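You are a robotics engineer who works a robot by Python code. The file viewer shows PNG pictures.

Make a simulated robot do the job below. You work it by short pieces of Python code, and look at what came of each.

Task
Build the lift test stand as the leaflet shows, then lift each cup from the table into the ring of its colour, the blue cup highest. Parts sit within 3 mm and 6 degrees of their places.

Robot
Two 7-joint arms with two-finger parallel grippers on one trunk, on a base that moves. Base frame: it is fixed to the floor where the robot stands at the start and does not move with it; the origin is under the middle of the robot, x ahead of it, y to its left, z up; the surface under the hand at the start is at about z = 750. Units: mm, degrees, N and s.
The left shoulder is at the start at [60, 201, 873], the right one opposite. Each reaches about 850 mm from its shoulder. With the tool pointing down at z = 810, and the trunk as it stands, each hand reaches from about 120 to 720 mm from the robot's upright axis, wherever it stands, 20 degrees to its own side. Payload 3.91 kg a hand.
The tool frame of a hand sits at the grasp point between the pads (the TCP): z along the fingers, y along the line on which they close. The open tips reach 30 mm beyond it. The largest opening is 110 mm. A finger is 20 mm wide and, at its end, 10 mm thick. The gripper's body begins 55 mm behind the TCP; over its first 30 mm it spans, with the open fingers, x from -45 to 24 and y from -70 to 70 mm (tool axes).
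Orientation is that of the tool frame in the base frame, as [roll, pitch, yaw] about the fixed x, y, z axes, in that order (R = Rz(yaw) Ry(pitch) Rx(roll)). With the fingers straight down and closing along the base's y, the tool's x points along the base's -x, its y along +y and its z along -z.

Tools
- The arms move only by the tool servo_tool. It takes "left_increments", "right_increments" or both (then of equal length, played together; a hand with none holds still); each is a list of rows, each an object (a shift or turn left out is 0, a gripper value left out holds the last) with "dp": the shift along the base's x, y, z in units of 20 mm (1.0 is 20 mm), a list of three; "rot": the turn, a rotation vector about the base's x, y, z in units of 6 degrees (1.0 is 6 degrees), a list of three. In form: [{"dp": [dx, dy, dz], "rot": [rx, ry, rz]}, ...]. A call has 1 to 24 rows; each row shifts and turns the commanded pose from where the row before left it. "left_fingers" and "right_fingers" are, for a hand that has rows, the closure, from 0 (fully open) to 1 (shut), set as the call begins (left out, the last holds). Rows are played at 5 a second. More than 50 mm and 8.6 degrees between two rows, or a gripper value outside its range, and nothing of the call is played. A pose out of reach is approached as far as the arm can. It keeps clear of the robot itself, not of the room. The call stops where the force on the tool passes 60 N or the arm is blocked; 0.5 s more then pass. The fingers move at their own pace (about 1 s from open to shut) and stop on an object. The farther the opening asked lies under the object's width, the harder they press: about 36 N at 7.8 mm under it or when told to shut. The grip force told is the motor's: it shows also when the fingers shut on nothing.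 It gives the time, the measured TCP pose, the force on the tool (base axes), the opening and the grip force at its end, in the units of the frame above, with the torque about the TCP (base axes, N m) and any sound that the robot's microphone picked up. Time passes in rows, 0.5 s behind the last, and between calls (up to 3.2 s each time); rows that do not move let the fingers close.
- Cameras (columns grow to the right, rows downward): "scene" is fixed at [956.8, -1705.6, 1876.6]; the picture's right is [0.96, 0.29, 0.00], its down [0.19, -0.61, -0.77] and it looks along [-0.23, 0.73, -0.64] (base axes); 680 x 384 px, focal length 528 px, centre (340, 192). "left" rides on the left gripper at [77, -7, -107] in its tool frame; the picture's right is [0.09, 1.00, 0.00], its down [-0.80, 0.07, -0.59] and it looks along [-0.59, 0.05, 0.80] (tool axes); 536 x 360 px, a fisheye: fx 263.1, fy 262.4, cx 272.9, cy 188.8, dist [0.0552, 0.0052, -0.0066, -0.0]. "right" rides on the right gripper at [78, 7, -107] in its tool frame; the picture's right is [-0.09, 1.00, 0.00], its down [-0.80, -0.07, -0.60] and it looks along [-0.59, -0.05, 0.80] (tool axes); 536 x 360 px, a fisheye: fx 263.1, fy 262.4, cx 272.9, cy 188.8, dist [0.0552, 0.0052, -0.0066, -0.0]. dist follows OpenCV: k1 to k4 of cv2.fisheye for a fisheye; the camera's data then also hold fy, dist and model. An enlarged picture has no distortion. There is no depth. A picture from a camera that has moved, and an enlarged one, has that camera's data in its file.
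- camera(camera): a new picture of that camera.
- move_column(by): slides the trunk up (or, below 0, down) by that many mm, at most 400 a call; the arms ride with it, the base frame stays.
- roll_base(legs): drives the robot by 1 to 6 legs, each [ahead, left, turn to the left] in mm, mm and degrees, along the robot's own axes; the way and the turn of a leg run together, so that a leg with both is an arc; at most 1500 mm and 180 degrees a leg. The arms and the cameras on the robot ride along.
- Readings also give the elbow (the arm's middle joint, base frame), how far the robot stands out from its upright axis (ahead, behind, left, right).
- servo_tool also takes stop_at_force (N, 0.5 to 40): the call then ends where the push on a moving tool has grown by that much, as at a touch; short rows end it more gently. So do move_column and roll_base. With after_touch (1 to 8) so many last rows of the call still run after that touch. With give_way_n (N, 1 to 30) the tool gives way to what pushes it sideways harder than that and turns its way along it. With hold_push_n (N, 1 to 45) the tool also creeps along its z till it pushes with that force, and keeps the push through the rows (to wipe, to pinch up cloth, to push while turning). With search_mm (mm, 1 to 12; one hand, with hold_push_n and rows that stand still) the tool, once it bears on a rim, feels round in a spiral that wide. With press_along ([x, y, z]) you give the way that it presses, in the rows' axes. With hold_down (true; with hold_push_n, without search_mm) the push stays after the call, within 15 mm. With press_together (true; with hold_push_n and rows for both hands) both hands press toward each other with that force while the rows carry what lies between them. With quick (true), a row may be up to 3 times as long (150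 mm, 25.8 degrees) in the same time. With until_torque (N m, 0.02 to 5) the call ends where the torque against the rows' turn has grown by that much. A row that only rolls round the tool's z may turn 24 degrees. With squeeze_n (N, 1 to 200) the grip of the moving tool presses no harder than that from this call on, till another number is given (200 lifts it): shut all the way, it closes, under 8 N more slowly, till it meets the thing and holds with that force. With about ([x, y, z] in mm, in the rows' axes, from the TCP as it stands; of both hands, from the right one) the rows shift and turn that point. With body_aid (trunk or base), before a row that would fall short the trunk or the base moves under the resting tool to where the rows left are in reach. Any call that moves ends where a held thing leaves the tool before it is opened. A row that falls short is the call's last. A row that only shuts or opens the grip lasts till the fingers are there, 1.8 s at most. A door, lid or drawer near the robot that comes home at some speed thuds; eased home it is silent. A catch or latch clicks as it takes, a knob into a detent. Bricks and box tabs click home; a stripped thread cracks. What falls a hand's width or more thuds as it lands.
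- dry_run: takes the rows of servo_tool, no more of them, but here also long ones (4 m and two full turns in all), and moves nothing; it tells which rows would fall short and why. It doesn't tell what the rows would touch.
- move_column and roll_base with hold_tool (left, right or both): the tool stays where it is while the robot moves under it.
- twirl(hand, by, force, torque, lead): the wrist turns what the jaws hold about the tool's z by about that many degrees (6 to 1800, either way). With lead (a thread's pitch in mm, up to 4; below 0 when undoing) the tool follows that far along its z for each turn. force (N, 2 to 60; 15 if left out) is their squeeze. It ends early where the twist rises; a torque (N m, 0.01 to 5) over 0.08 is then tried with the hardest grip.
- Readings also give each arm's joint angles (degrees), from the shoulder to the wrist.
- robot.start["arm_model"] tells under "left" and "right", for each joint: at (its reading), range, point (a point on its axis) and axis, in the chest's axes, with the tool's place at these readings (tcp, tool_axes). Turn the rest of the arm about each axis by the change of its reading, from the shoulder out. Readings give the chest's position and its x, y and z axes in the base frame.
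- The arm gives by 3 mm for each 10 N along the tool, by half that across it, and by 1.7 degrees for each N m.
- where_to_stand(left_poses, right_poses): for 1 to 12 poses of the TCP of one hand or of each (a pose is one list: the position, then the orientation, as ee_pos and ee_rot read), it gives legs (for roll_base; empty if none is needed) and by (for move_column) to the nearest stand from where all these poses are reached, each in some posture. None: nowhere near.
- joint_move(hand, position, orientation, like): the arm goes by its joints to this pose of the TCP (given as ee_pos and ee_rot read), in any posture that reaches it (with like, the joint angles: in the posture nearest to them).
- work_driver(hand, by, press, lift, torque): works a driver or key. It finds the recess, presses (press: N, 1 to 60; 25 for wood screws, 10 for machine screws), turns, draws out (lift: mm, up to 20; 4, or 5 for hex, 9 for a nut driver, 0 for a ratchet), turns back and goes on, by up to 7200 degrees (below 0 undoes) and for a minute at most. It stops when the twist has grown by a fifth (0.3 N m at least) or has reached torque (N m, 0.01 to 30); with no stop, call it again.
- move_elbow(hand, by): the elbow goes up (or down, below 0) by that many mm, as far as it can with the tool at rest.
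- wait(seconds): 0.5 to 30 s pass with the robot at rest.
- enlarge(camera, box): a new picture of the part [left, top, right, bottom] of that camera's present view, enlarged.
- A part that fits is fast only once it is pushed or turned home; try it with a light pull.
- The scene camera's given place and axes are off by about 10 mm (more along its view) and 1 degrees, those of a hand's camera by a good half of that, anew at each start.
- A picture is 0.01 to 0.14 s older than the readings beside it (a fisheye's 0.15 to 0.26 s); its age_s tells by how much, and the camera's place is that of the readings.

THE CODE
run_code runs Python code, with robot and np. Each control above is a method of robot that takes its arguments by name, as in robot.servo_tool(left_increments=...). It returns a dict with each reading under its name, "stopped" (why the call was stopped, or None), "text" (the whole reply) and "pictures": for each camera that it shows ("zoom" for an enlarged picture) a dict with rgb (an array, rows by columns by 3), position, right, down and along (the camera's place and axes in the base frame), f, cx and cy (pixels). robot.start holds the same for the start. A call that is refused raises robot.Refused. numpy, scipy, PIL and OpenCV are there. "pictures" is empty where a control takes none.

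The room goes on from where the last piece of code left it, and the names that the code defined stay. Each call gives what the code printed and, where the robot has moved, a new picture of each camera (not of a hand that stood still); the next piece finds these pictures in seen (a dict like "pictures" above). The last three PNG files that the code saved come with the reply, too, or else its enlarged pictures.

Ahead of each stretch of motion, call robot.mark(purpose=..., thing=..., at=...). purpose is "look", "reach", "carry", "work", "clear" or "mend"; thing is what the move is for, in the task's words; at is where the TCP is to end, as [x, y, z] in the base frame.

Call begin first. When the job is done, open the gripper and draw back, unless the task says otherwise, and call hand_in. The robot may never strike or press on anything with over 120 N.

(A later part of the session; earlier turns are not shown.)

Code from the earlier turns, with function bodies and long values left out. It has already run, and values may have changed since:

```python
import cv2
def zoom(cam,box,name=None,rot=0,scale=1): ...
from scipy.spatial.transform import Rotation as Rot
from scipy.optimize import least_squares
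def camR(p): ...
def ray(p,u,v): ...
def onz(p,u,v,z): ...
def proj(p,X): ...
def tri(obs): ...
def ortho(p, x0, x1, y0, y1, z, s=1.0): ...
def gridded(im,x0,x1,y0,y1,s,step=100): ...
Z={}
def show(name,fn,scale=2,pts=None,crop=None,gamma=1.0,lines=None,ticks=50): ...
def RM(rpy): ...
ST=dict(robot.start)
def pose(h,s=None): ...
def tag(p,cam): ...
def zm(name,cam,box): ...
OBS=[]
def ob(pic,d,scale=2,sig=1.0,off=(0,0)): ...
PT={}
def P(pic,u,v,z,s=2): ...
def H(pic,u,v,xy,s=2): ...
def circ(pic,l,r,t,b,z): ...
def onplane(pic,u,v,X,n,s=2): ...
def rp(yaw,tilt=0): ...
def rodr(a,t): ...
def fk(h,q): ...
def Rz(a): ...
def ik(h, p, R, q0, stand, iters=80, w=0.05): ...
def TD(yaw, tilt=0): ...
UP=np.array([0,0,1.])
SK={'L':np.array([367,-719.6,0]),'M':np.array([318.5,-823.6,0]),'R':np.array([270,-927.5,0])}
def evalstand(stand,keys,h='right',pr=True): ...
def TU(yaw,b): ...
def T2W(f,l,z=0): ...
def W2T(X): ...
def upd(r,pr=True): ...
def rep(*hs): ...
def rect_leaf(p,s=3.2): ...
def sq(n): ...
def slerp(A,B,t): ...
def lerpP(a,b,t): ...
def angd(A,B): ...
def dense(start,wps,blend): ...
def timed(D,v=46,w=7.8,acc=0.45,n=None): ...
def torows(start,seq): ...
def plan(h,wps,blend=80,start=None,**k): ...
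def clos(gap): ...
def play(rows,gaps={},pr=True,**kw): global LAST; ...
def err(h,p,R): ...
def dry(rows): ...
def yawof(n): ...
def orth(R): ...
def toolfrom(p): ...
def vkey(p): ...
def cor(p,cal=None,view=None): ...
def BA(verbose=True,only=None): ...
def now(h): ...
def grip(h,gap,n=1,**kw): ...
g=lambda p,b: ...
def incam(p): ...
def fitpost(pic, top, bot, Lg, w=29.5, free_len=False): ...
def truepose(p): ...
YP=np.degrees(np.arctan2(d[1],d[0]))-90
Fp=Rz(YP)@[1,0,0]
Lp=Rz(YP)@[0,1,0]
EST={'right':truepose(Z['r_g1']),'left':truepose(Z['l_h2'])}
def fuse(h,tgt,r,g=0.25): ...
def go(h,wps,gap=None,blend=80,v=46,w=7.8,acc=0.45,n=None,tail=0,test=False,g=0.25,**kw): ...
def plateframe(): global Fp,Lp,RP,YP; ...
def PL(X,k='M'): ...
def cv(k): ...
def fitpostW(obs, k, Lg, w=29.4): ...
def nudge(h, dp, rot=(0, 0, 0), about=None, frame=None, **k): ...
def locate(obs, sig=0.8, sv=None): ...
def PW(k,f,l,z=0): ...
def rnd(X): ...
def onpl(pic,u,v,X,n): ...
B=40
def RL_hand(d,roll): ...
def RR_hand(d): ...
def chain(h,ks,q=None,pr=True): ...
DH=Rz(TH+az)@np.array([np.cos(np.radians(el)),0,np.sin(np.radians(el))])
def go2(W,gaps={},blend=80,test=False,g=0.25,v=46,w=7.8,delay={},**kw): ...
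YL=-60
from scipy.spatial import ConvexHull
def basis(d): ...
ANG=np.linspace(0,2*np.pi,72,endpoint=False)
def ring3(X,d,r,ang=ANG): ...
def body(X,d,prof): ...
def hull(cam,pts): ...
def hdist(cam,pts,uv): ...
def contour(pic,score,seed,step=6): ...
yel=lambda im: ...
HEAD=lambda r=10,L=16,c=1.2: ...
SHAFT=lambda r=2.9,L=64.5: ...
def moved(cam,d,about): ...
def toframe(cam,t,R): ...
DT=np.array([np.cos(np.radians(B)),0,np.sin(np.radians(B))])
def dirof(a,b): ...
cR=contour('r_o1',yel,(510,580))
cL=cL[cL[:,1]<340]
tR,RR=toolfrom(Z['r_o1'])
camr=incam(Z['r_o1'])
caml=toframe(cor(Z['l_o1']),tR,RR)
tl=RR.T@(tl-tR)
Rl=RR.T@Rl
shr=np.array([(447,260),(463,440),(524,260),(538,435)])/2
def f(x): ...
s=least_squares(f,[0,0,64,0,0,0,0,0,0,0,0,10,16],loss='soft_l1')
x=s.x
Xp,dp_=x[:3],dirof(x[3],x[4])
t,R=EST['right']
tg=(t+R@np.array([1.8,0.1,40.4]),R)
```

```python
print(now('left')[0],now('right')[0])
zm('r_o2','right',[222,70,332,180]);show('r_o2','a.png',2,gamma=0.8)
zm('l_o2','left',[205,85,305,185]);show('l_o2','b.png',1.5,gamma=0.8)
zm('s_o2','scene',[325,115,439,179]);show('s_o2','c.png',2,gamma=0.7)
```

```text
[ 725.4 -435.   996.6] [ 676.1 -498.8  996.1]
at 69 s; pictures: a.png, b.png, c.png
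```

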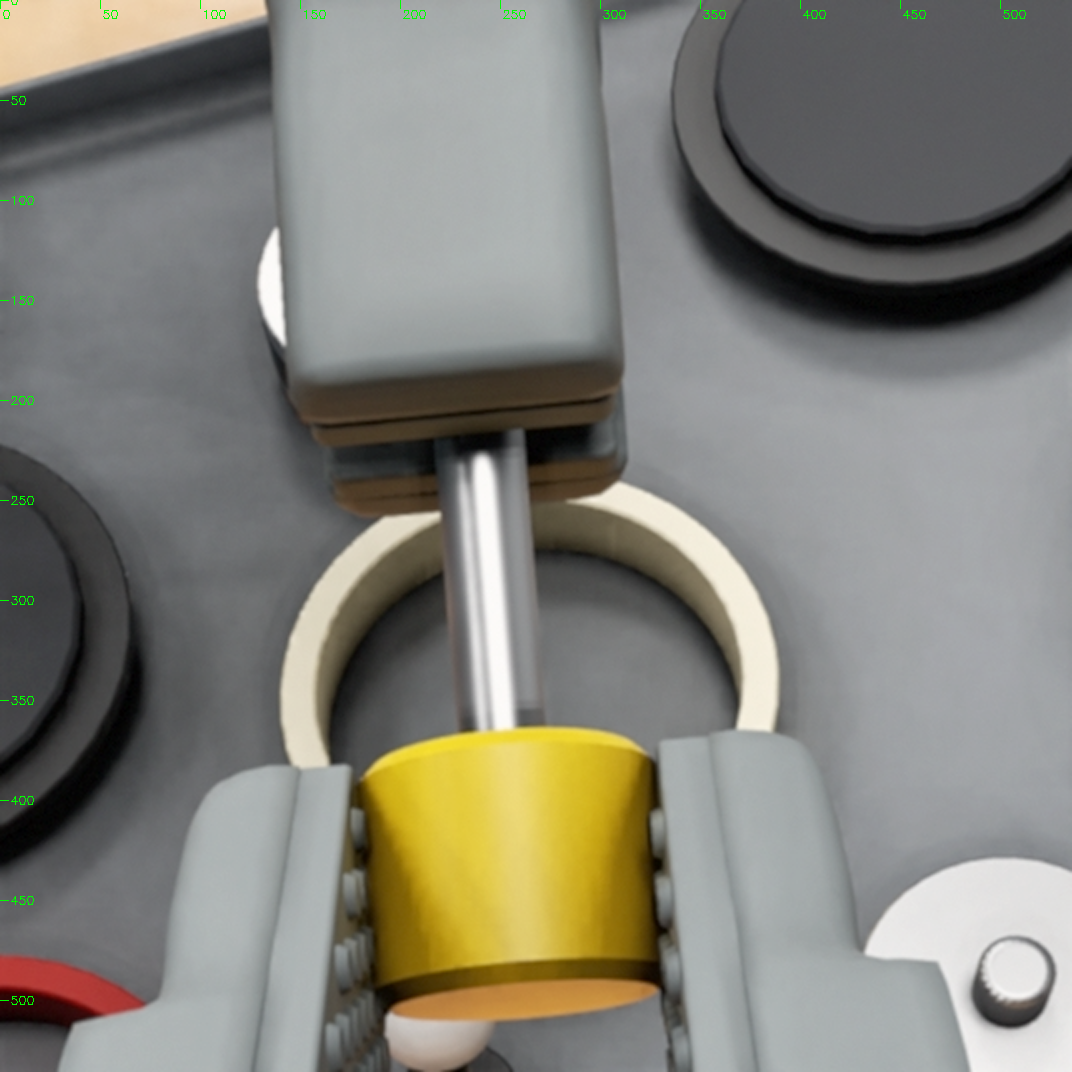

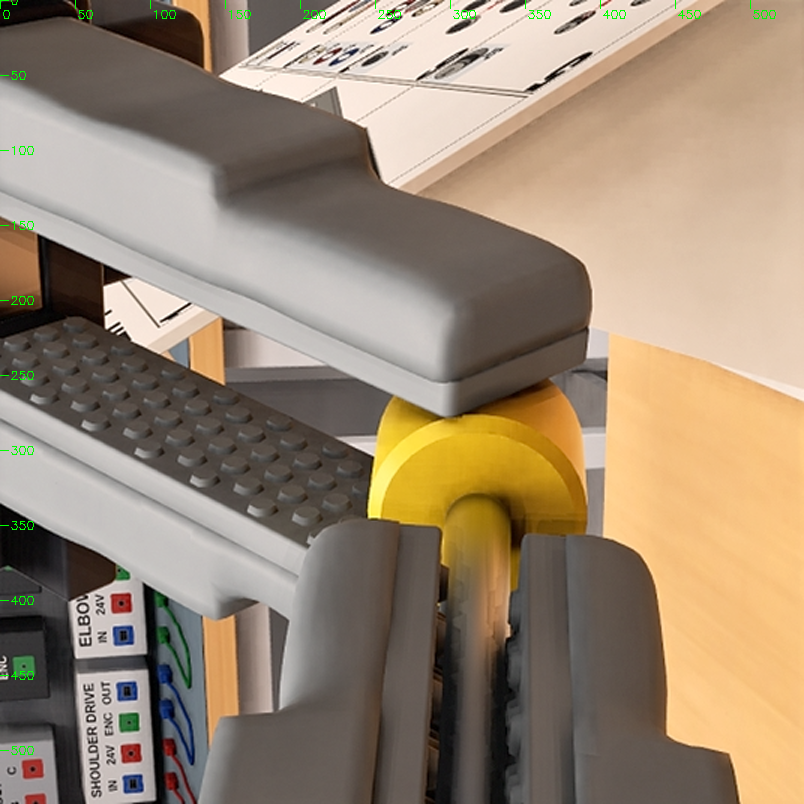

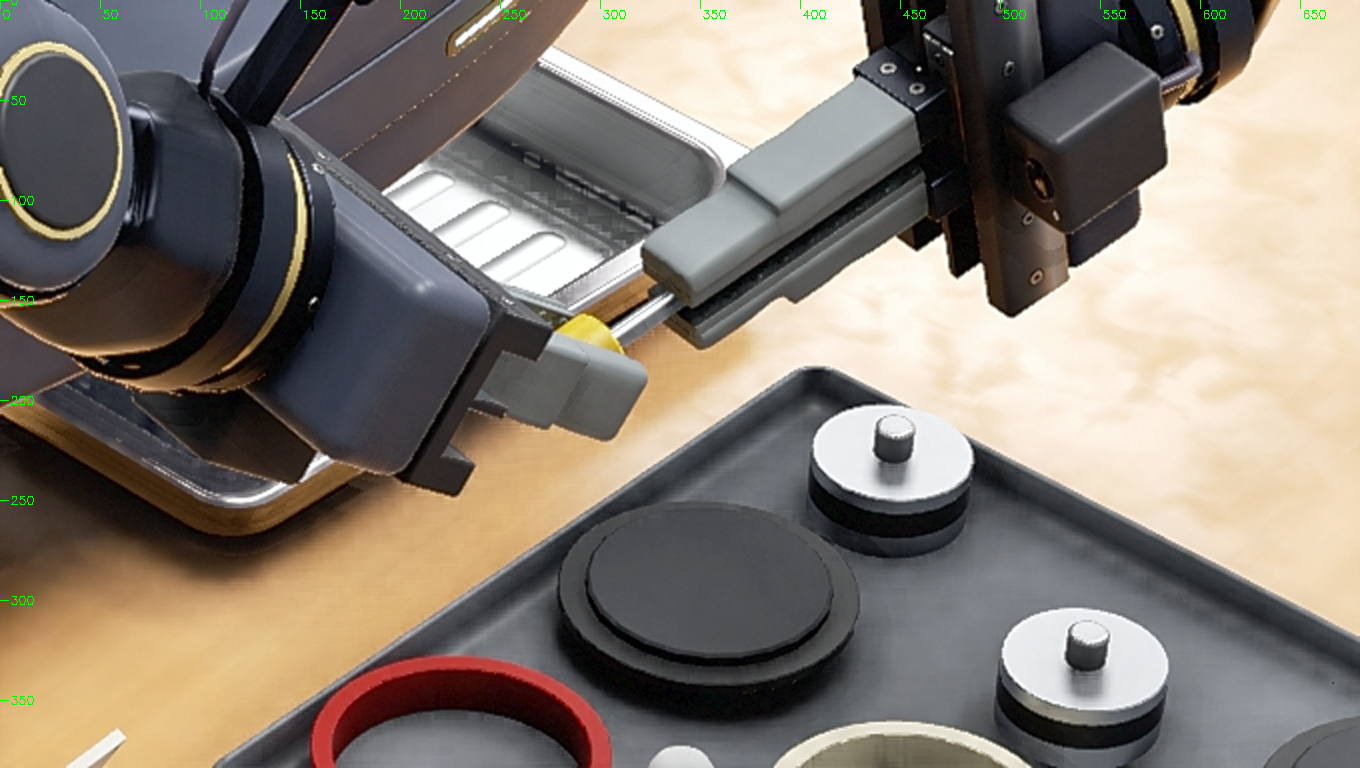

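```python
TIP=np.array([0,0,24.])+DT*61;RI=TU(YP,B);HZ=-15.4
def standoff(k,g,tip=None): return PW(k,-22-g,0,HZ)-RI@(TIP if tip is None else tip)
def pin_out(k,nxt,test=False):
    t,R=EST['right'];tl,Rl=EST['left'];so=standoff(k,24)
    W={'right':[(t-DH*55,R,30),(T2W(600,-440,965),slerp(R,RI,0.6),110),(so-Fp*28+UP*45,RI,45),(so,RI)]}
    W['left']=[(tl+DH*35,Rl,30)]+nxt
    return W
p2=PT['pin2'].copy()
W=pin_out('R',[(p2+[0,0,130],TD(YL),60),(p2+[0,0,50],TD(YL))])
EST['right']=lerpP(EST['right'],lerpP(pose('right'),now('right'),0.5),0.6)
W=pin_out('R',[(p2+[0,0,130],TD(YL),60),(p2+[0,0,50],TD(YL))])
chain('right',[(str(i),*s) for i,s in enumerate(plan('right',W['right'],start=EST['right'])[1][1::3])])
robot.mark(purpose='clear',thing='first pin',at=rnd(EST['left'][0]))
grip('left',24)
go2(W,test=True)
```

```text
right 0      err   0.0 margin  29 [ 22.  21. -15. 123.  49.  59.  32.] elbow [ 624. -370. 1382.] wrist [ 761. -404. 1104.]
   right 1      err   0.0 margin  22 [ 41.  13. -25. 130.  46.  62.  24.] elbow [ 569. -378. 1394.] wrist [ 631. -468. 1102.]
   right 2      err   0.0 margin  26 [ 58.  14. -37. 126.  47.  69.  17.] elbow [ 554. -396. 1387.] wrist [ 506. -514. 1102.]
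   right 3      err   0.0 margin  38 [ 75.  27. -37. 110.  55.  77.  16.] elbow [ 552. -461. 1335.] wrist [ 424. -581. 1077.]
   right 4      err   0.0 margin  34 [ 87.  41. -33.  88.  64.  81.  25.] elbow [ 525. -515. 1265.] wrist [ 368. -663. 1039.]
   right 5      err   0.0 margin  34 [ 95.  57. -31.  60.  73.  81.  40.] elbow [ 489. -549. 1176.] wrist [ 329. -740.  988.]
t 69.7 stopped None
   ["left joints allow a turn about the tool's z of: [220.0, -230.0]"]
left pos [724.3, -436.3, 997.3] rot [-105.0, 0.0, 142.8] F [0.2, 0.1, -0.3] M [-0.01, 0.0, 0.02] gap 23.9 grip 0.1 q [21.5, 68.5, 49.0, 104.7, 18.7, 31.7, -22.0]
base [408.3, -188.3, -21.6] chest [409.8, -191.6, 1101.7]
19 rows: every row is in reach
at 70 s; pictures: scene, left
```

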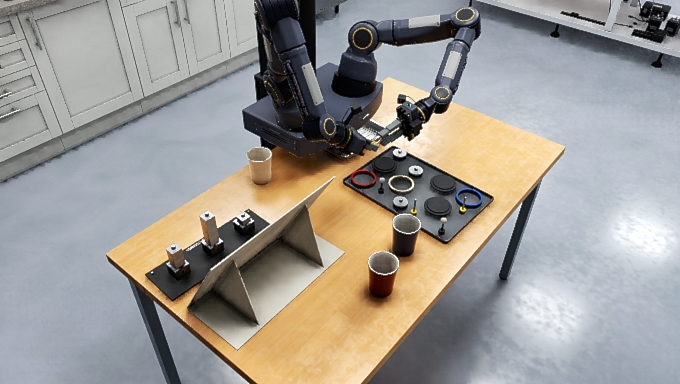

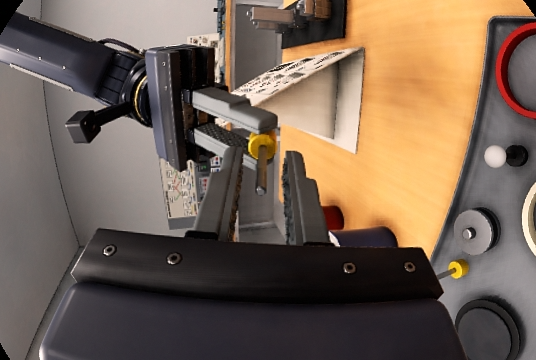

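```python
robot.mark(purpose='carry',thing='first pin',at=rnd(standoff('R',-48)))
go2(W)
```

```text
t 74.0 stopped None
   ["left joints allow a turn about the tool's z of: [200.0, -200.0]", "right joints allow a turn about the tool's z of: [130.0, -210.0]"]
right pos [158.9, -877.8, 799.4] rot [179.8, -39.9, -25.0] F [0.6, -0.6, 0.8] M [0.01, 0.01, 0.0] gap 18.0 grip 36.6 q [90.5, 62.8, -38.6, 58.8, 81.3, 82.1, 39.0]
left pos [834.4, -490.4, 869.1] rot [179.9, 0.0, 120.2] F [0.1, 0.5, 0.3] M [-0.01, -0.03, -0.03] gap 23.9 grip 0.0 q [-31.6, 73.7, 3.1, 64.2, -24.0, 55.9, 10.6]
base [408.3, -188.3, -21.6] chest [408.8, -193.3, 1101.3]
  err [ 1.2 -1.4  1.2] [-0.1, 0.16, 0.1]
  err [-0.8 -0.7  1.2] [0.05, -0.09, 0.2]
at 74 s; pictures: scene, right, left
```

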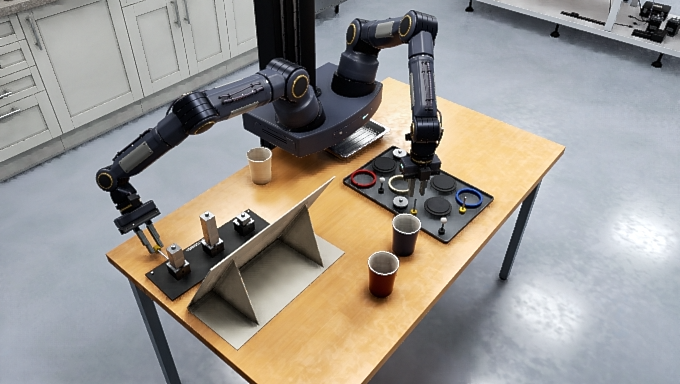

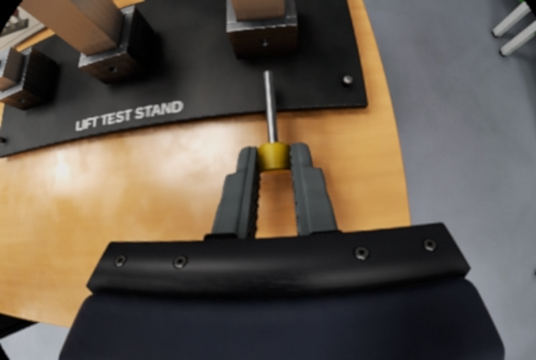

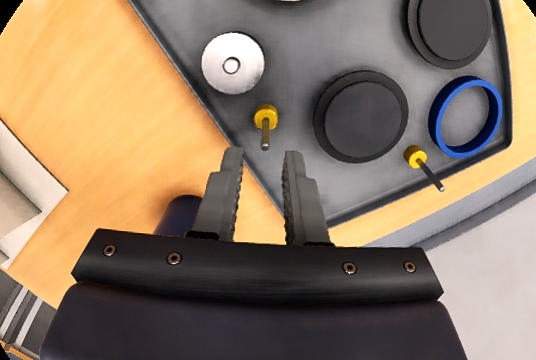

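```python
print(now('right')[0],standoff('R',24))
zm('r_i1','right',[205,35,345,180]);show('r_i1','a.png',2,gamma=0.7)
zm('r_i2','right',[130,0,470,200]);show('r_i2','b.png',2,gamma=0.7)
zm('s_i1','scene',[115,222,229,286]);show('s_i1','c.png',2,gamma=0.7)
```

```text
[ 157.9 -879.1  799.5] [ 157.7 -876.4  798.2]
at 74 s; pictures: a.png, b.png, c.png
```

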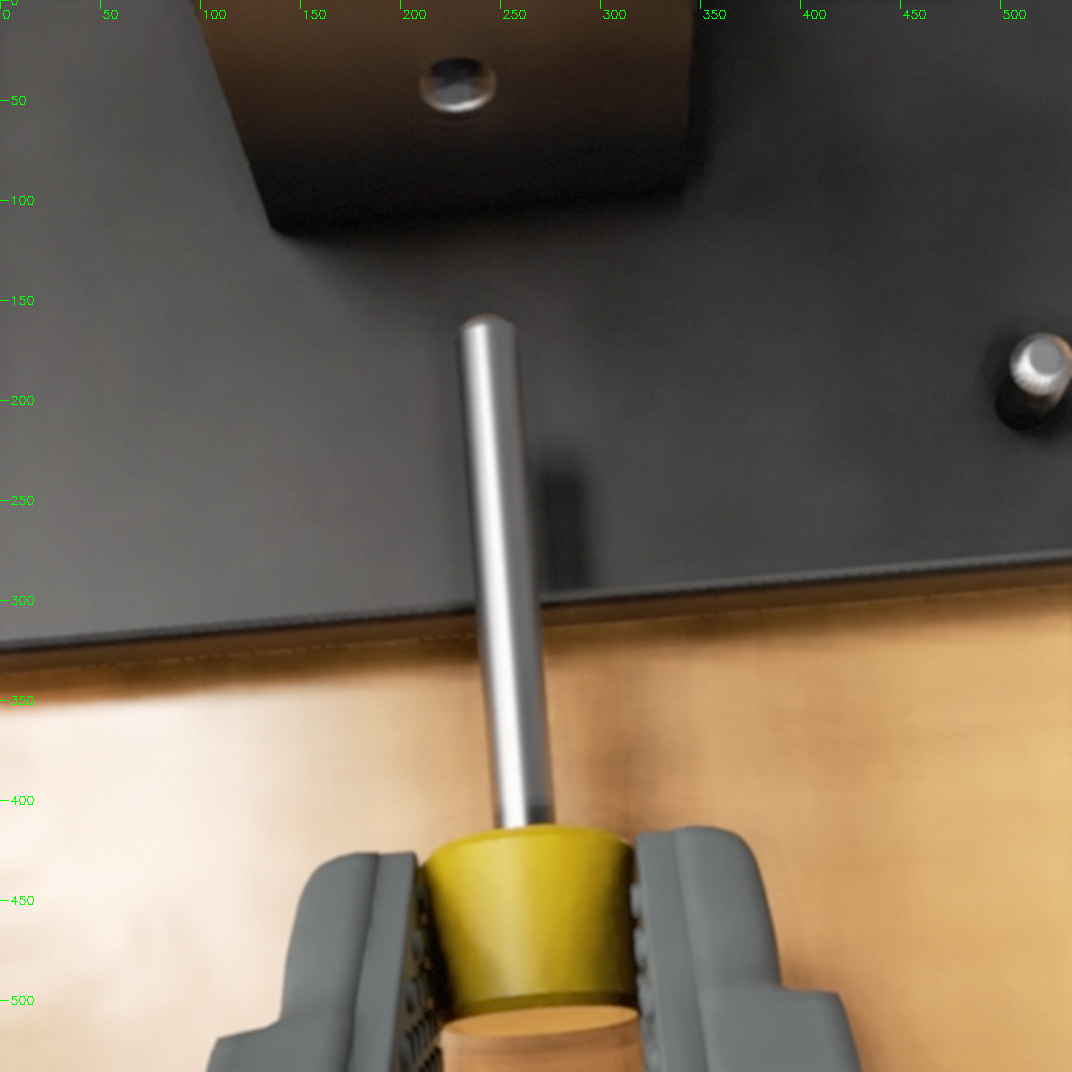

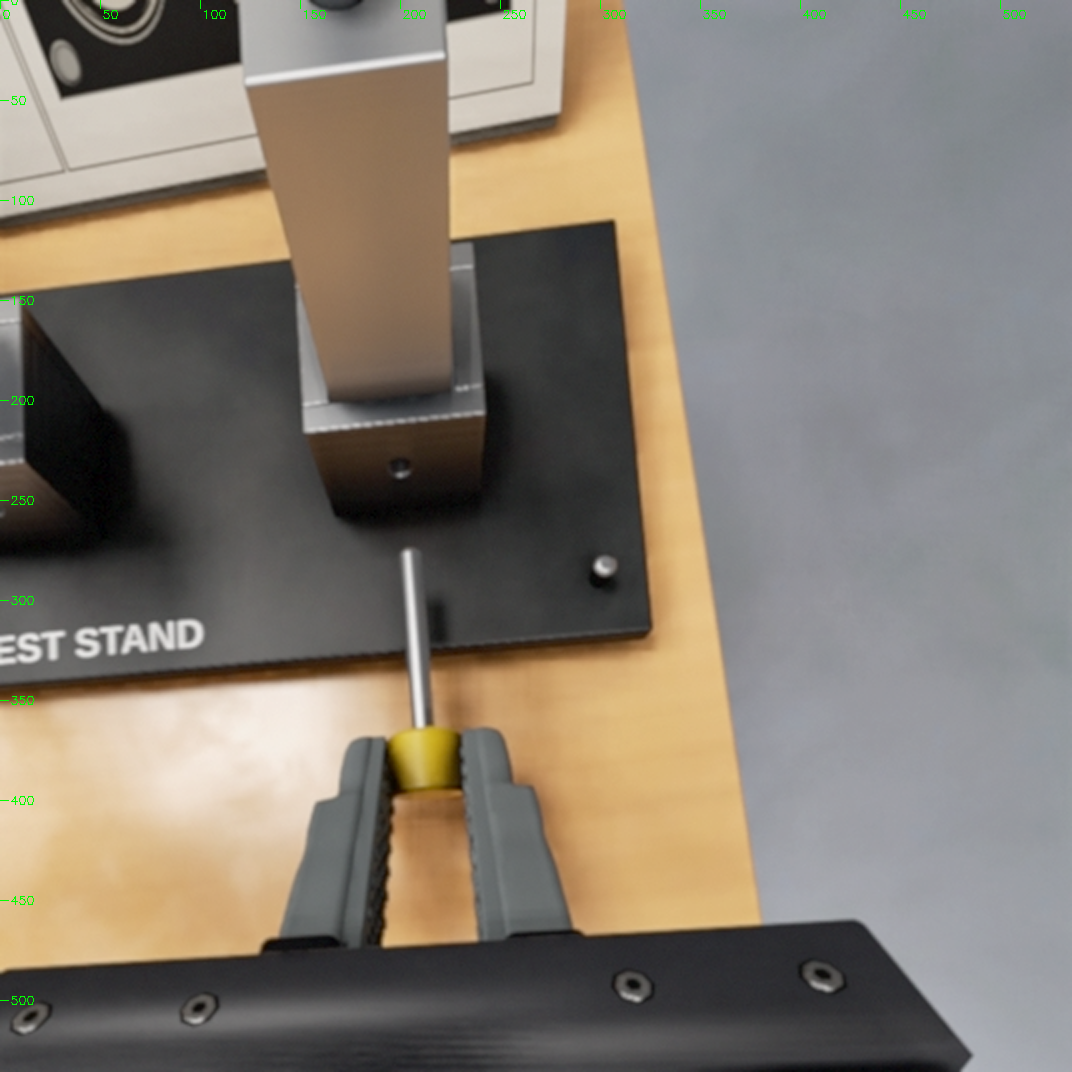

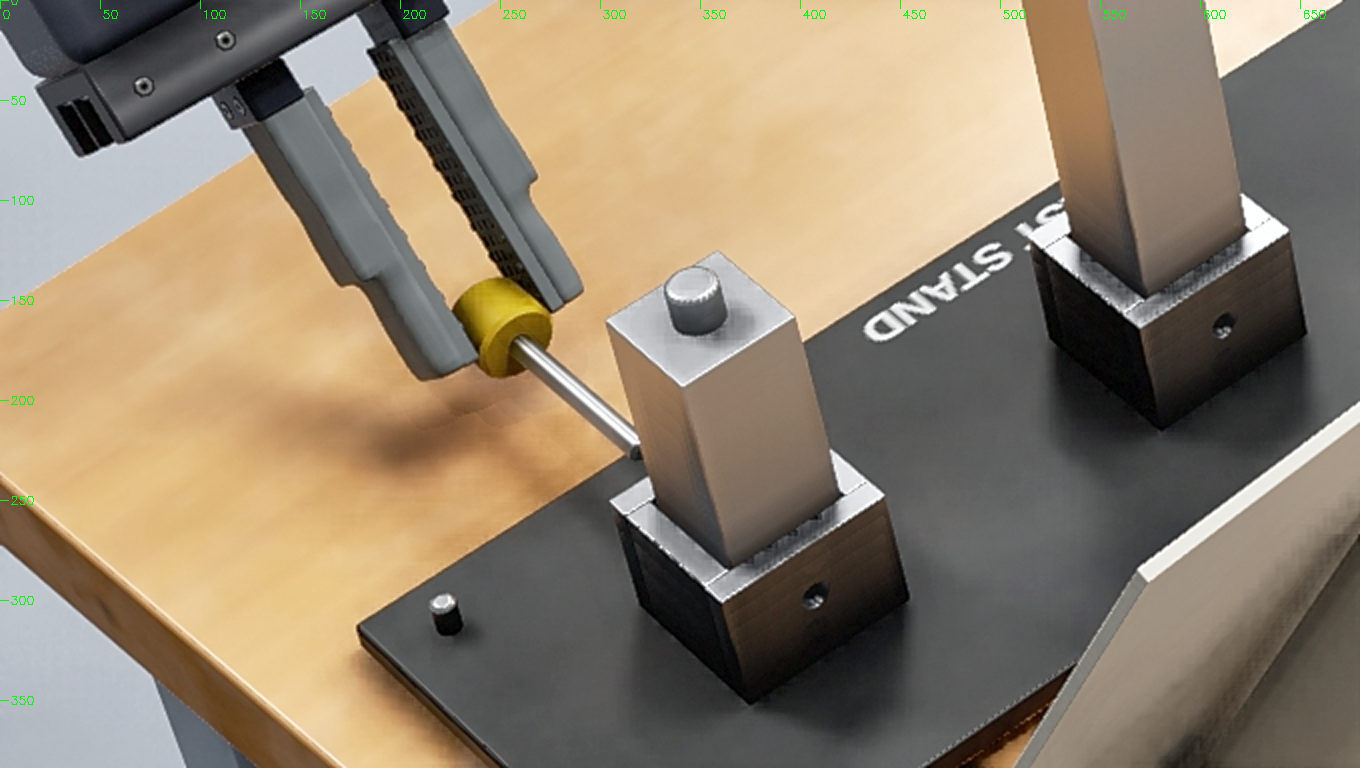

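```python
EST['right']=locate([('r_i2',PW('R',-22,22),303,432),('r_i2',PW('R',-22,-22),487,412),('r_i2',PW('R',22,-22),473,243),('r_i2','studR',605,566),('r_i2','pfr',651,631),('r_i2','pbr',614,220),('r_i2',PW('M',-22,-22),24,461),('r_i1','studR',1045,355)])
print('hole',[PL(onpl('r_i1',u,v,PW('R',-22,0),Fp),'R').round(1) for u,v in((458,85),(420,87),(497,83),(457,57),(460,113))])
print('post top',[PL(onz(cv('r_i2'),u/2,v/2,SK['R'][2]+59),'R').round(1) for u,v in((244,82),(446,55))])
def yel2(im): return np.minimum(0.33*im[...,0]-im[...,2],im[...,1]-0.74*im[...,0])
def fitpin(k,heads,shafts,tips,show_=None):
    cs={p:cv(p) for p in list(heads)+list(shafts)+[t[0] for t in tips]}
    def geo(x):
        d=RP@Rot.from_rotvec(np.radians([0,x[3],x[4]])).apply([1,0,0]);T=PW(k,*x[:3]);return T-d*x[5],d,T
    def f(x):
        X,d,T=geo(x);r=[]
        for p,c in heads.items(): r.append(hdist(cs[p],body(X,d,HEAD(9.85,16.0)),c)/2.5)
        for p,c in shafts.items(): r.append(hdist(cs[p],body(X,d,SHAFT(x[6],x[5])),np.array(c)/2)/.6)
        for p,u,v in tips: r.append((proj(cs[p],T)[0]-(u/2,v/2))/1.0)
        return np.concatenate(r+[[(x[5]-64.5)/.4,(x[6]-2.9)/.1]])
    s=least_squares(f,[-46,0,HZ,0,0,64.5,2.9],loss='soft_l1');x=s.x;C=np.sqrt(np.diag(np.linalg.inv(s.jac.T@s.jac)))
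    print('tip F,L,Z',np.round(x[:3],2).tolist(),'pitch(down+),yaw',np.round(x[3:5],2).tolist(),'len,r',np.round(x[5:],2).tolist(),'sd',np.round(C[:5],2).tolist())
    X,d,T=geo(x);t,R=EST['right'];print('tip in tool',np.round(R.T@(T-t),2).tolist(),'dir',np.round(R.T@d,3).tolist(),'rear',np.round(R.T@(X-t),2).tolist())
    for (p,crop,sc),fn in zip(show_ or [],('a.png','b.png','c.png')):
        cl=lambda a:np.vstack([a,a[:1]])
        pts=list(heads.get(p,[]))[::3]+[np.array(q)/2 for q in shafts.get(p,[])]
        show(p,fn,sc,crop=crop,gamma=0.7,pts=pts,ticks=20,lines=[cl(hull(cs[p],body(X,d,HEAD(9.85,16)))[1]),cl(hull(cs[p],body(X,d,SHAFT(x[6],x[5])))[1])])
    return x,R.T@(T-t),R.T@d
c1=contour('r_i1',yel2,(530,920));c1=c1[c1[:,1]<432];c2=contour('s_i1',yel2,(490,310),3)
x,tipT,dT=fitpin('R',{'r_i1':c1,'s_i1':c2},{'r_i1':[(489,315),(460,338),(519,338),(496,822),(555,818),(478,590),(539,590)],'s_i1':[(560,366),(620,418),(548,384),(612,442)]},[('s_i1',637,452)],[('r_i1',(150,130,380,536),2.5),('s_i1',(200,120,350,250),7)])
```

```text
view [-0.73, 1.53, 0.07, -0.0, -0.08, -0.05] res [1.1, -0.8, -0.8, -0.6, -0.4, -1.6, 0.1, -1.8, 0.8, -1.8, -0.2, -0.9, 0.6, -0.0, -0.7, 3.1]
hole [array([-22. ,   0.3, -16.4]), array([-22. ,   3.8, -16.1]), array([-22. ,  -3.4, -16.6]), array([-22. ,   0. , -12.6]), array([-22. ,   0.5, -20.3])]
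post top [array([-15.1,  15.4,  59. ]), array([-15.4, -13.9,  59. ])]
tip F,L,Z [-44.93, -1.11, -17.58] pitch(down+),yaw [-3.39, -0.03] len,r [65.46, 2.82] sd [0.26, 0.11, 0.46, 0.51, 0.18]
tip in tool [45.06, -0.37, 66.79] dir [0.801, -0.001, 0.599] rear [-7.36, -0.3, 27.58]
at 74 s; pictures: a.png, b.png
```

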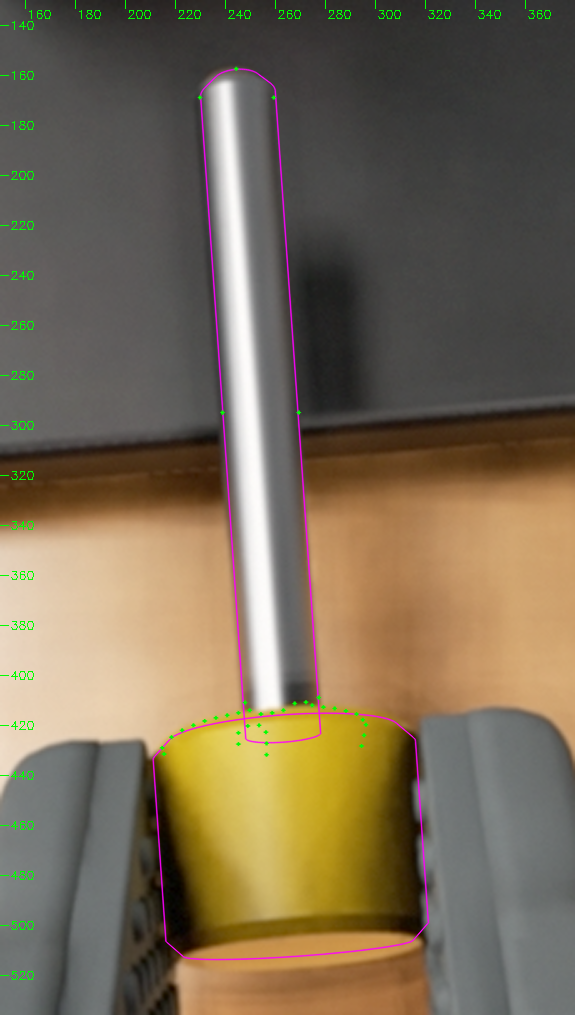

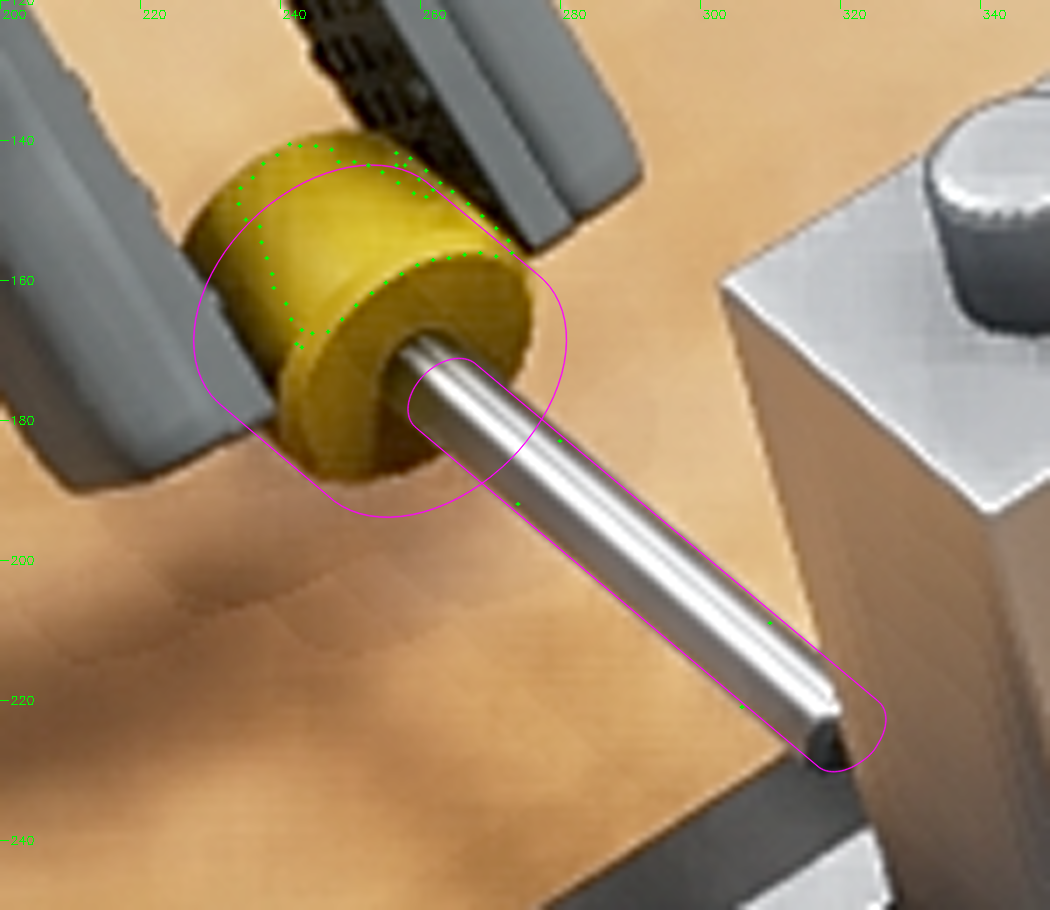

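```python
from scipy.ndimage import map_coordinates,gaussian_filter
def snap(pic,uv,nrm,rad=3,sm=0.7,minq=0):
    im=Z[pic]['rgb'].astype(np.float32);im=255*(im/255)**0.7
    im=np.stack([gaussian_filter(im[...,c],sm) for c in range(3)],-1)
    s=np.arange(-rad,rad+.01,0.2);out=[];Q=[]
    for p,n in zip(uv,nrm):
        tt=np.array([-n[1],n[0]]);g=0
        prof=np.mean([[map_coordinates(im[...,c],[(p[1]+s*n[1]+a*tt[1]-.5),(p[0]+s*n[0]+a*tt[0]-.5)],order=1,mode='nearest') for c in range(3)] for a in(-1,0,1)],0)
        g=np.linalg.norm(np.gradient(prof,axis=1),axis=0)/0.2;i=int(np.argmax(g))
        w=np.maximum(g-0.75*g[i],0)*(np.abs(s-s[i])<1.2);out.append(p+n*(w@s/max(w.sum(),1e-9)));Q.append(g[i] if 0<i<len(s)-1 else 0)
    return np.array(out),np.array(Q)
def snappoly(pic,poly,step=4,rad=2.5,minq=5):
    poly=np.array(poly,float);uv=[];nr=[]
    for a,b in zip(poly[:-1],poly[1:]):
        L=np.linalg.norm(b-a);d=(b-a)/L
        for t in np.arange(0,L,step): uv.append(a+d*t);nr.append([-d[1],d[0]])
    o,Q=snap(pic,np.array(uv),np.array(nr),rad);return o[Q>minq]
cs_=lambda L:np.array(L)/7+(200,120);cr_=lambda L:np.array(L)/2.5+(150,130)
c2=np.vstack([snappoly('s_i1',cs_([(188,240),(215,195),(260,153),(300,135),(345,131)]),3),snappoly('s_i1',cs_([(520,275),(531,320),(522,360)]),3),snappoly('s_i1',cs_([(440,462),(400,477),(350,481),(310,465),(290,435)]),3)])
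s2=np.vstack([snappoly('s_i1',cs_([(530,410),(810,660)]),4),snappoly('s_i1',cs_([(490,478),(790,738)]),4)])
c1=np.vstack([snappoly('r_i1',cr_([(165,742),(190,722),(238,710)])),snappoly('r_i1',cr_([(330,704),(380,712),(405,726)])),snappoly('r_i1',cr_([(200,962),(290,968),(400,950)]))])
s1=np.vstack([snappoly('r_i1',np.array([(480,640),(495,810)])/2,8),snappoly('r_i1',np.array([(543,640),(554,810)])/2,8),snappoly('r_i1',np.array([(460,345),(476,580)])/2,10,2),snappoly('r_i1',np.array([(519,345),(538,580)])/2,10,2),snappoly('r_i1',np.array([(474,319),(489,315),(504,318)])/2,3,2)])
EST['right']=locate([('r_i2',PW('R',-22,22),303,432),('r_i2',PW('R',-22,-22),487,412),('r_i2',PW('R',22,-22),473,243),('r_i2','studR',605,564),('r_i2','pfr',651,631),('r_i2','pbr',614,220),('r_i2',PW('M',-22,-22),24,461),('r_i1',PW('R',-22,0,HZ),458,85)])
x,tipT,dT=fitpin('R',{'r_i1':c1,'s_i1':c2},{'r_i1':s1*2,'s_i1':s2*2},[('s_i1',638,451)],[('r_i1',(150,130,380,536),2.5),('s_i1',(200,120,350,250),7)])
```

```text
view [-0.22, 0.9, -0.06, -0.02, -0.01, 0.06] res [0.6, 0.4, -1.0, 0.9, -0.4, -0.4, -0.1, 1.1, 0.4, -0.2, 0.1, 0.1, -0.4, 0.8, 0.2, -0.9]
tip F,L,Z [-43.41, -1.23, -19.21] pitch(down+),yaw [1.1, 0.72] len,r [66.98, 2.57] sd [0.23, 0.11, 0.38, 0.51, 0.19]
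tip in tool [44.76, -0.48, 68.38] dir [0.752, -0.013, 0.659] rear [-5.62, 0.36, 24.24]
at 74 s; pictures: a.png, b.png
```

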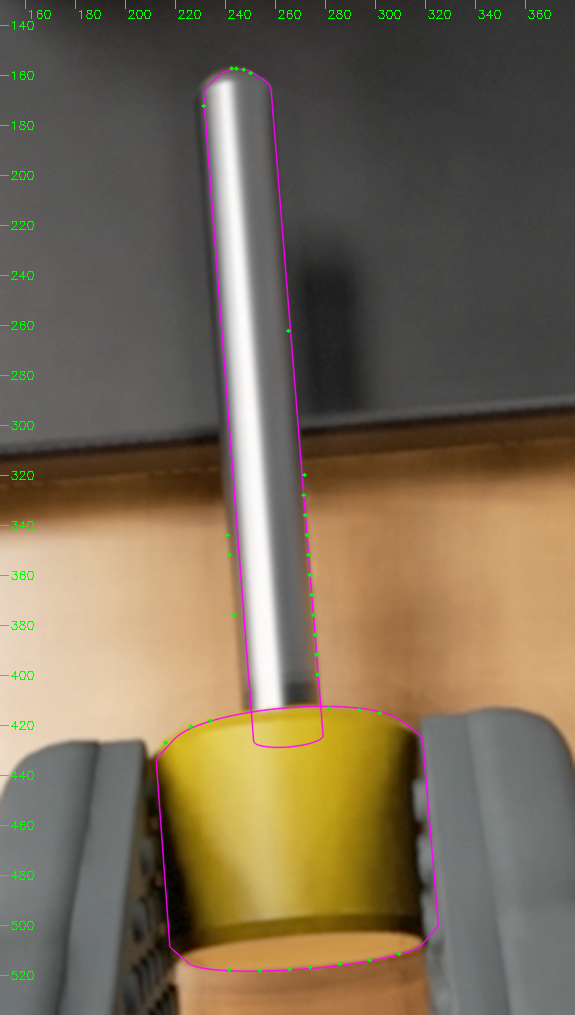

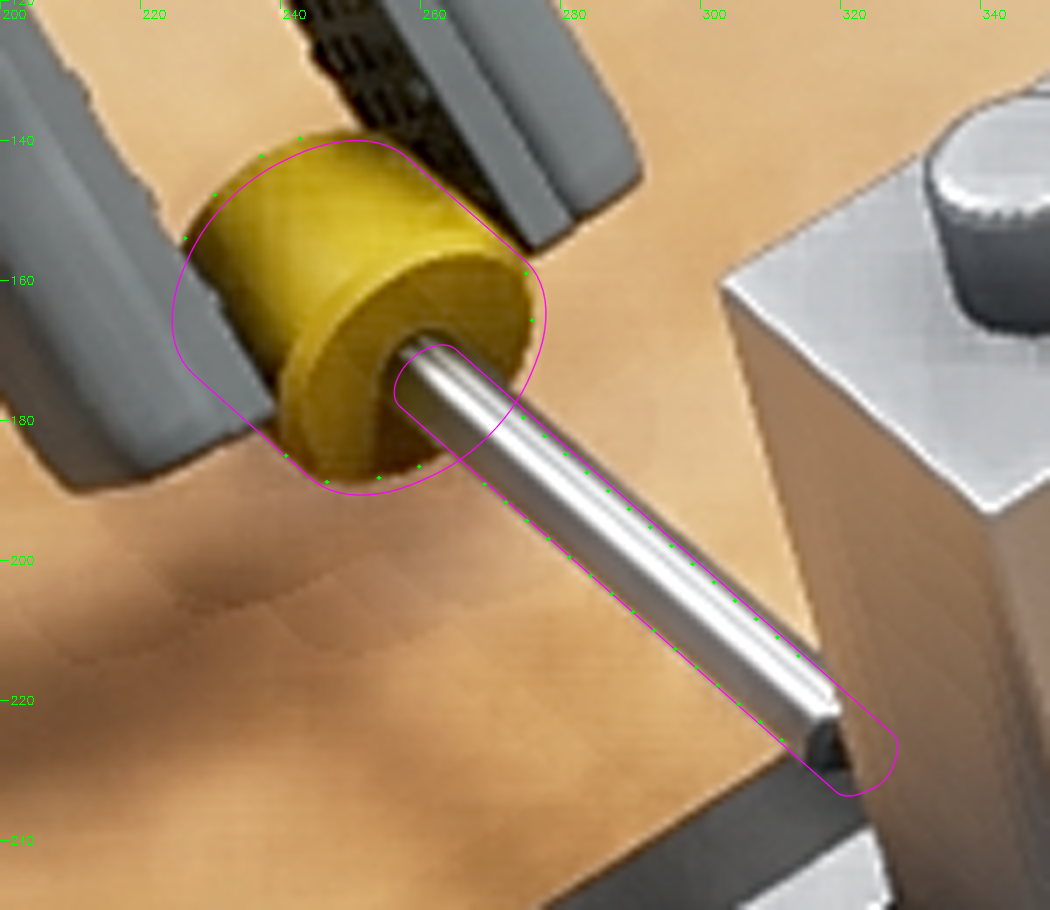

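```python
cs=cv('s_i1');t,R=EST['right']
for X,uv in((PW('R',-22,-22),(610,502)),(PW('R',22,-22),(722,602)),(PW('R',22,22),(886,494)),(PT['studR'],(443,601)),(PT['pfr'],(357,626)),(PW('M',22,-22),(1141,329))): print(np.round(proj(cs,X)[0]-np.array(uv)/2,1),end=' ')
print()
# fingertip corners as the hand camera sees them, on the plane z_tool=30
ci=incam(Z['r_i1'])
for uv,sc in(((416,852),(530,257)),((637,833),(278,412))):
    d=ray(ci,uv[0]/2,uv[1]/2);X=ci['position']+d*(30-ci['position'][2])/d[2];print('corner',X.round(2),'scene res',np.round(proj(cs,t+R@X)[0]-cs_([sc])[0],1))
ch=cv('r_i1')
print('tip',[np.round(q,2) for q in (lambda a:(PL(a[0],'R'),a[1]))(tri([(cs,318.9,226.0),(ch,244.5,161.5)]))])
print('front face',[np.round(q,2) for q in (lambda a:(PL(a[0],'R'),a[1]))(tri([(cs,259.7,172.4),(ch,263.5,424)]))])
print('px per mm F,L,Z',[np.round(proj(cs,PW('R',-46,0,HZ)+v)[0]-proj(cs,PW('R',-46,0,HZ))[0],2).tolist() for v in(Fp,Lp,UP)])
print('hand px per mm',[np.round(proj(ch,PW('R',-46,0,HZ)+v)[0]-proj(ch,PW('R',-46,0,HZ))[0],2).tolist() for v in(Fp,Lp,UP)])
print('TCP',PL(t,'R'),np.degrees(Rot.from_matrix(R@RI.T).as_rotvec())@RP)
```

```text
[-0.5 -0.4] [-0.2  0.5] [0.2 0.6] [0.3 0.2] [ 0.3 -0.2] [-0.2  0. ] 
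corner [ 9.6 -9.8 30. ] scene res [ 0.6 -2.9]
corner [ 9.8  9.9 30. ] scene res [ 0.3 -2.9]
tip [array([-45. ,  -2. , -16.5]), array([0.7, 0.7])]
front face [array([-94.5,  -1.9, -17. ]), array([0.3, 0.3])]
px per mm F,L,Z [[1.24, 1.1], [1.85, -1.17], [-0.41, -1.46]]
hand px per mm [[-0.34, -5.2], [-5.37, 0.51], [-0.45, -2.88]]
TCP [-121.7   -1.6    4.2] [-0.3 -0.1  0. ]
at 74 s; pictures: none, as the robot has not moved
```

```python
OBS[:]=[(o[0],(o[1][0],o[1][1],float(np.sign(o[1][2])*(abs(o[1][2])+0.9)),o[1][3]),o[2],o[3],o[4]) if not isinstance(o[1],str) else o for o in OBS]
ob('r_i2',dict(sRfl=(303,432),sRfr=(487,412),sRbr=(473,243),studR=(605,564),pfr=(651,631),pbr=(614,220),sMfr=(24,461)),sig=0.8)
ob('r_a9',dict(studL=(923,477),pfl=(975,398),sMfr=(228,665),sMfl=(388,651),sMbl=(438,794),TTfl=(119,906)),sig=0.8)
ob('r_a8',dict(sLfr=(276,415),sLfl=(781,373)),sig=1.0)
BA(False);plateframe()
print({n:PT[n].round(1).tolist() for n in('pin2','pin3','ball1','ball2','cellA','cellB','cellC','pfl','tc')})
EST['right']=locate([('r_i2',PW('R',-22,22),303,432),('r_i2',PW('R',-22,-22),487,412),('r_i2',PW('R',22,-22),473,243),('r_i2','studR',605,564),('r_i2','pfr',651,631),('r_i2','pbr',614,220),('r_i2',PW('M',-22,-22),24,461),('r_i1',PW('R',-22,0,HZ),458,85)])
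cs=cv('s_i1');t,R=EST['right'];ci=incam(Z['r_i1'])
for uv,sc in(((416,852),(530,257)),((637,833),(278,412))):
    d=ray(ci,uv[0]/2,uv[1]/2);X=ci['position']+d*(30-ci['position'][2])/d[2];print('corner',X.round(2),'scene res',np.round(proj(cs,t+R@X)[0]-cs_([sc])[0],1))
s2=cs_([(508,392),(700,560),(820,662),(462,462),(600,582),(790,745)])
s1=np.array([(489,315),(460,338),(519,338),(496,822),(555,818),(478,590),(539,590)])/2
x,tipT,dT=fitpin('R',{'r_i1':c1,'s_i1':c2},{'r_i1':s1*2,'s_i1':s2*2},[('s_i1',638.5,451)],[('r_i1',(150,130,380,536),2.5),('s_i1',(200,120,350,250),7)])
```

```text
scene [-6.67, 5.68, -14.25, -0.66, 0.6, -0.81] [2.59, 2.04, 1.25, 0.07, 0.09, 0.05]
left [3.6, -3.07, -4.87, -0.12, 0.72, 0.08] [0.41, 0.41, 0.53, 0.11, 0.1, 0.09]
right [-0.67, -1.0, -2.42, 0.12, -0.26, -0.09] [0.29, 0.31, 0.41, 0.08, 0.07, 0.07]
rms 0.4802688993521305
  res r_g2 Sfl [-2.3  0.2]
plate -25.22 229.92 [ 317.2 -824.7  796.5]
{'pin2': [834.9, -489.6, 819.2], 'pin3': [978.7, -431.9, 819.2], 'ball1': [712.2, -416.4, 806.3], 'ball2': [931.1, -542.8, 806.3], 'cellA': [728.8, -210.2, 785.2], 'cellB': [801.9, -290.2, 785.2], 'cellC': [786.4, -463.9, 785.3], 'pfl': [337.3, -630.6, 759.8], 'tc': [555.8, 365.7, 750.5]}
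view [-0.18, 0.62, -0.36, -0.02, -0.0, 0.05] res [0.7, 0.4, -1.0, 1.0, -0.4, -0.3, -0.1, 0.7, 0.1, -0.0, 0.0, -0.0, -0.3, 0.8, 0.2, -0.9]
corner [  9.6 -10.   30. ] scene res [ 2.2 -0.4]
corner [ 9.8 10.  30. ] scene res [ 1.4 -0.1]
tip F,L,Z [-44.58, -1.29, -17.35] pitch(down+),yaw [0.05, 0.5] len,r [66.02, 2.79] sd [0.27, 0.09, 0.45, 0.48, 0.16]
tip in tool [45.84, -0.41, 64.75] dir [0.764, -0.009, 0.645] rear [-4.6, 0.18, 22.16]
at 74 s; pictures: a.png, b.png
```

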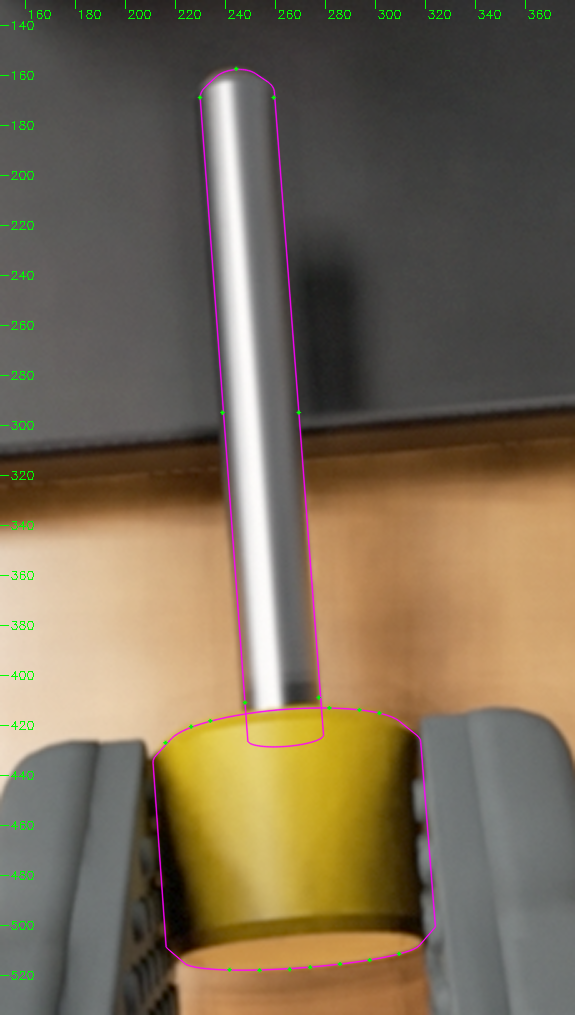

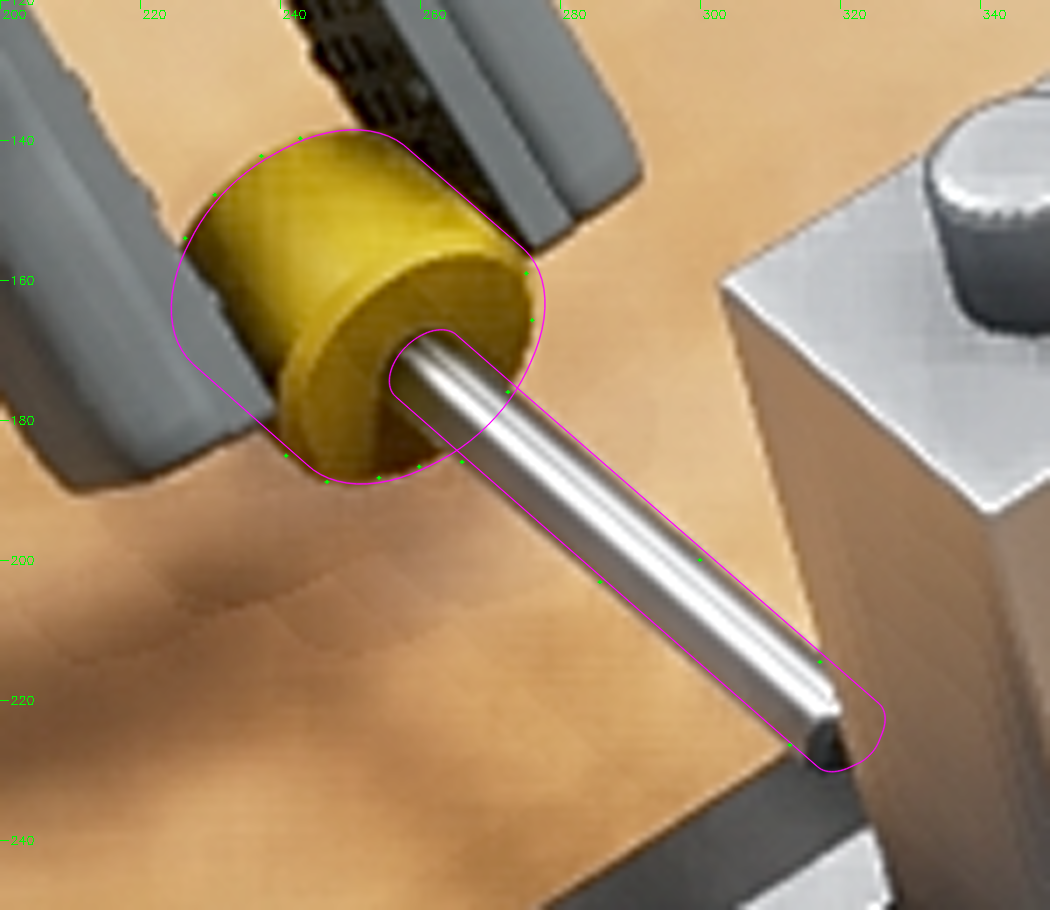

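```python
tg=nudge('right',[20.7,1.4,1.6],[0,0,-0.4],tipT)
go('right',[tg],v=8,g=0)
```

```text
t 75.3 stopped None
   ["right joints allow a turn about the tool's z of: [130.0, -210.0]"]
right pos [179.3, -884.5, 800.4] rot [179.8, -40.0, -25.6] F [0.2, -0.2, 0.4] M [-0.01, 0.0, -0.04] gap 18.0 grip 36.1 q [87.7, 61.1, -38.2, 62.3, 81.5, 79.8, 39.0]
base [408.3, -188.3, -21.6] chest [408.9, -193.4, 1101.3]
  err [ 2.   1.  -0.3] [0.15, 0.07, -0.09]
at 75 s; pictures: scene, right
```

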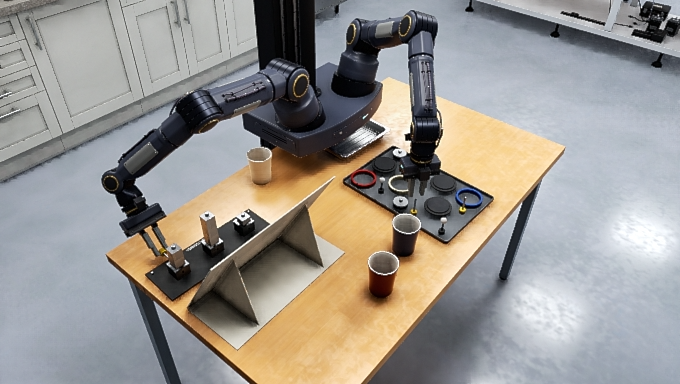

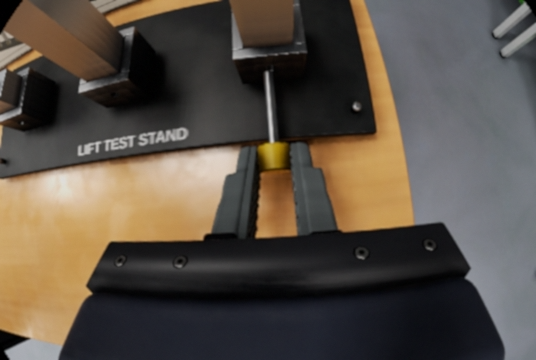

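```python
print(now('right')[0],tg[0])
zm('r_i3','right',[225,25,310,110]);show('r_i3','a.png',2,gamma=0.6)
zm('r_i4','right',[130,0,470,200]);show('r_i4','b.png',2,gamma=0.7)
zm('s_i3','scene',[115,222,229,286]);show('s_i3','c.png',7,crop=(220,140,370,270),gamma=0.7)
```

```text
[ 178.8 -885.7  799.8] [ 177.3 -885.5  800.7]
at 75 s; pictures: a.png, b.png, c.png
```

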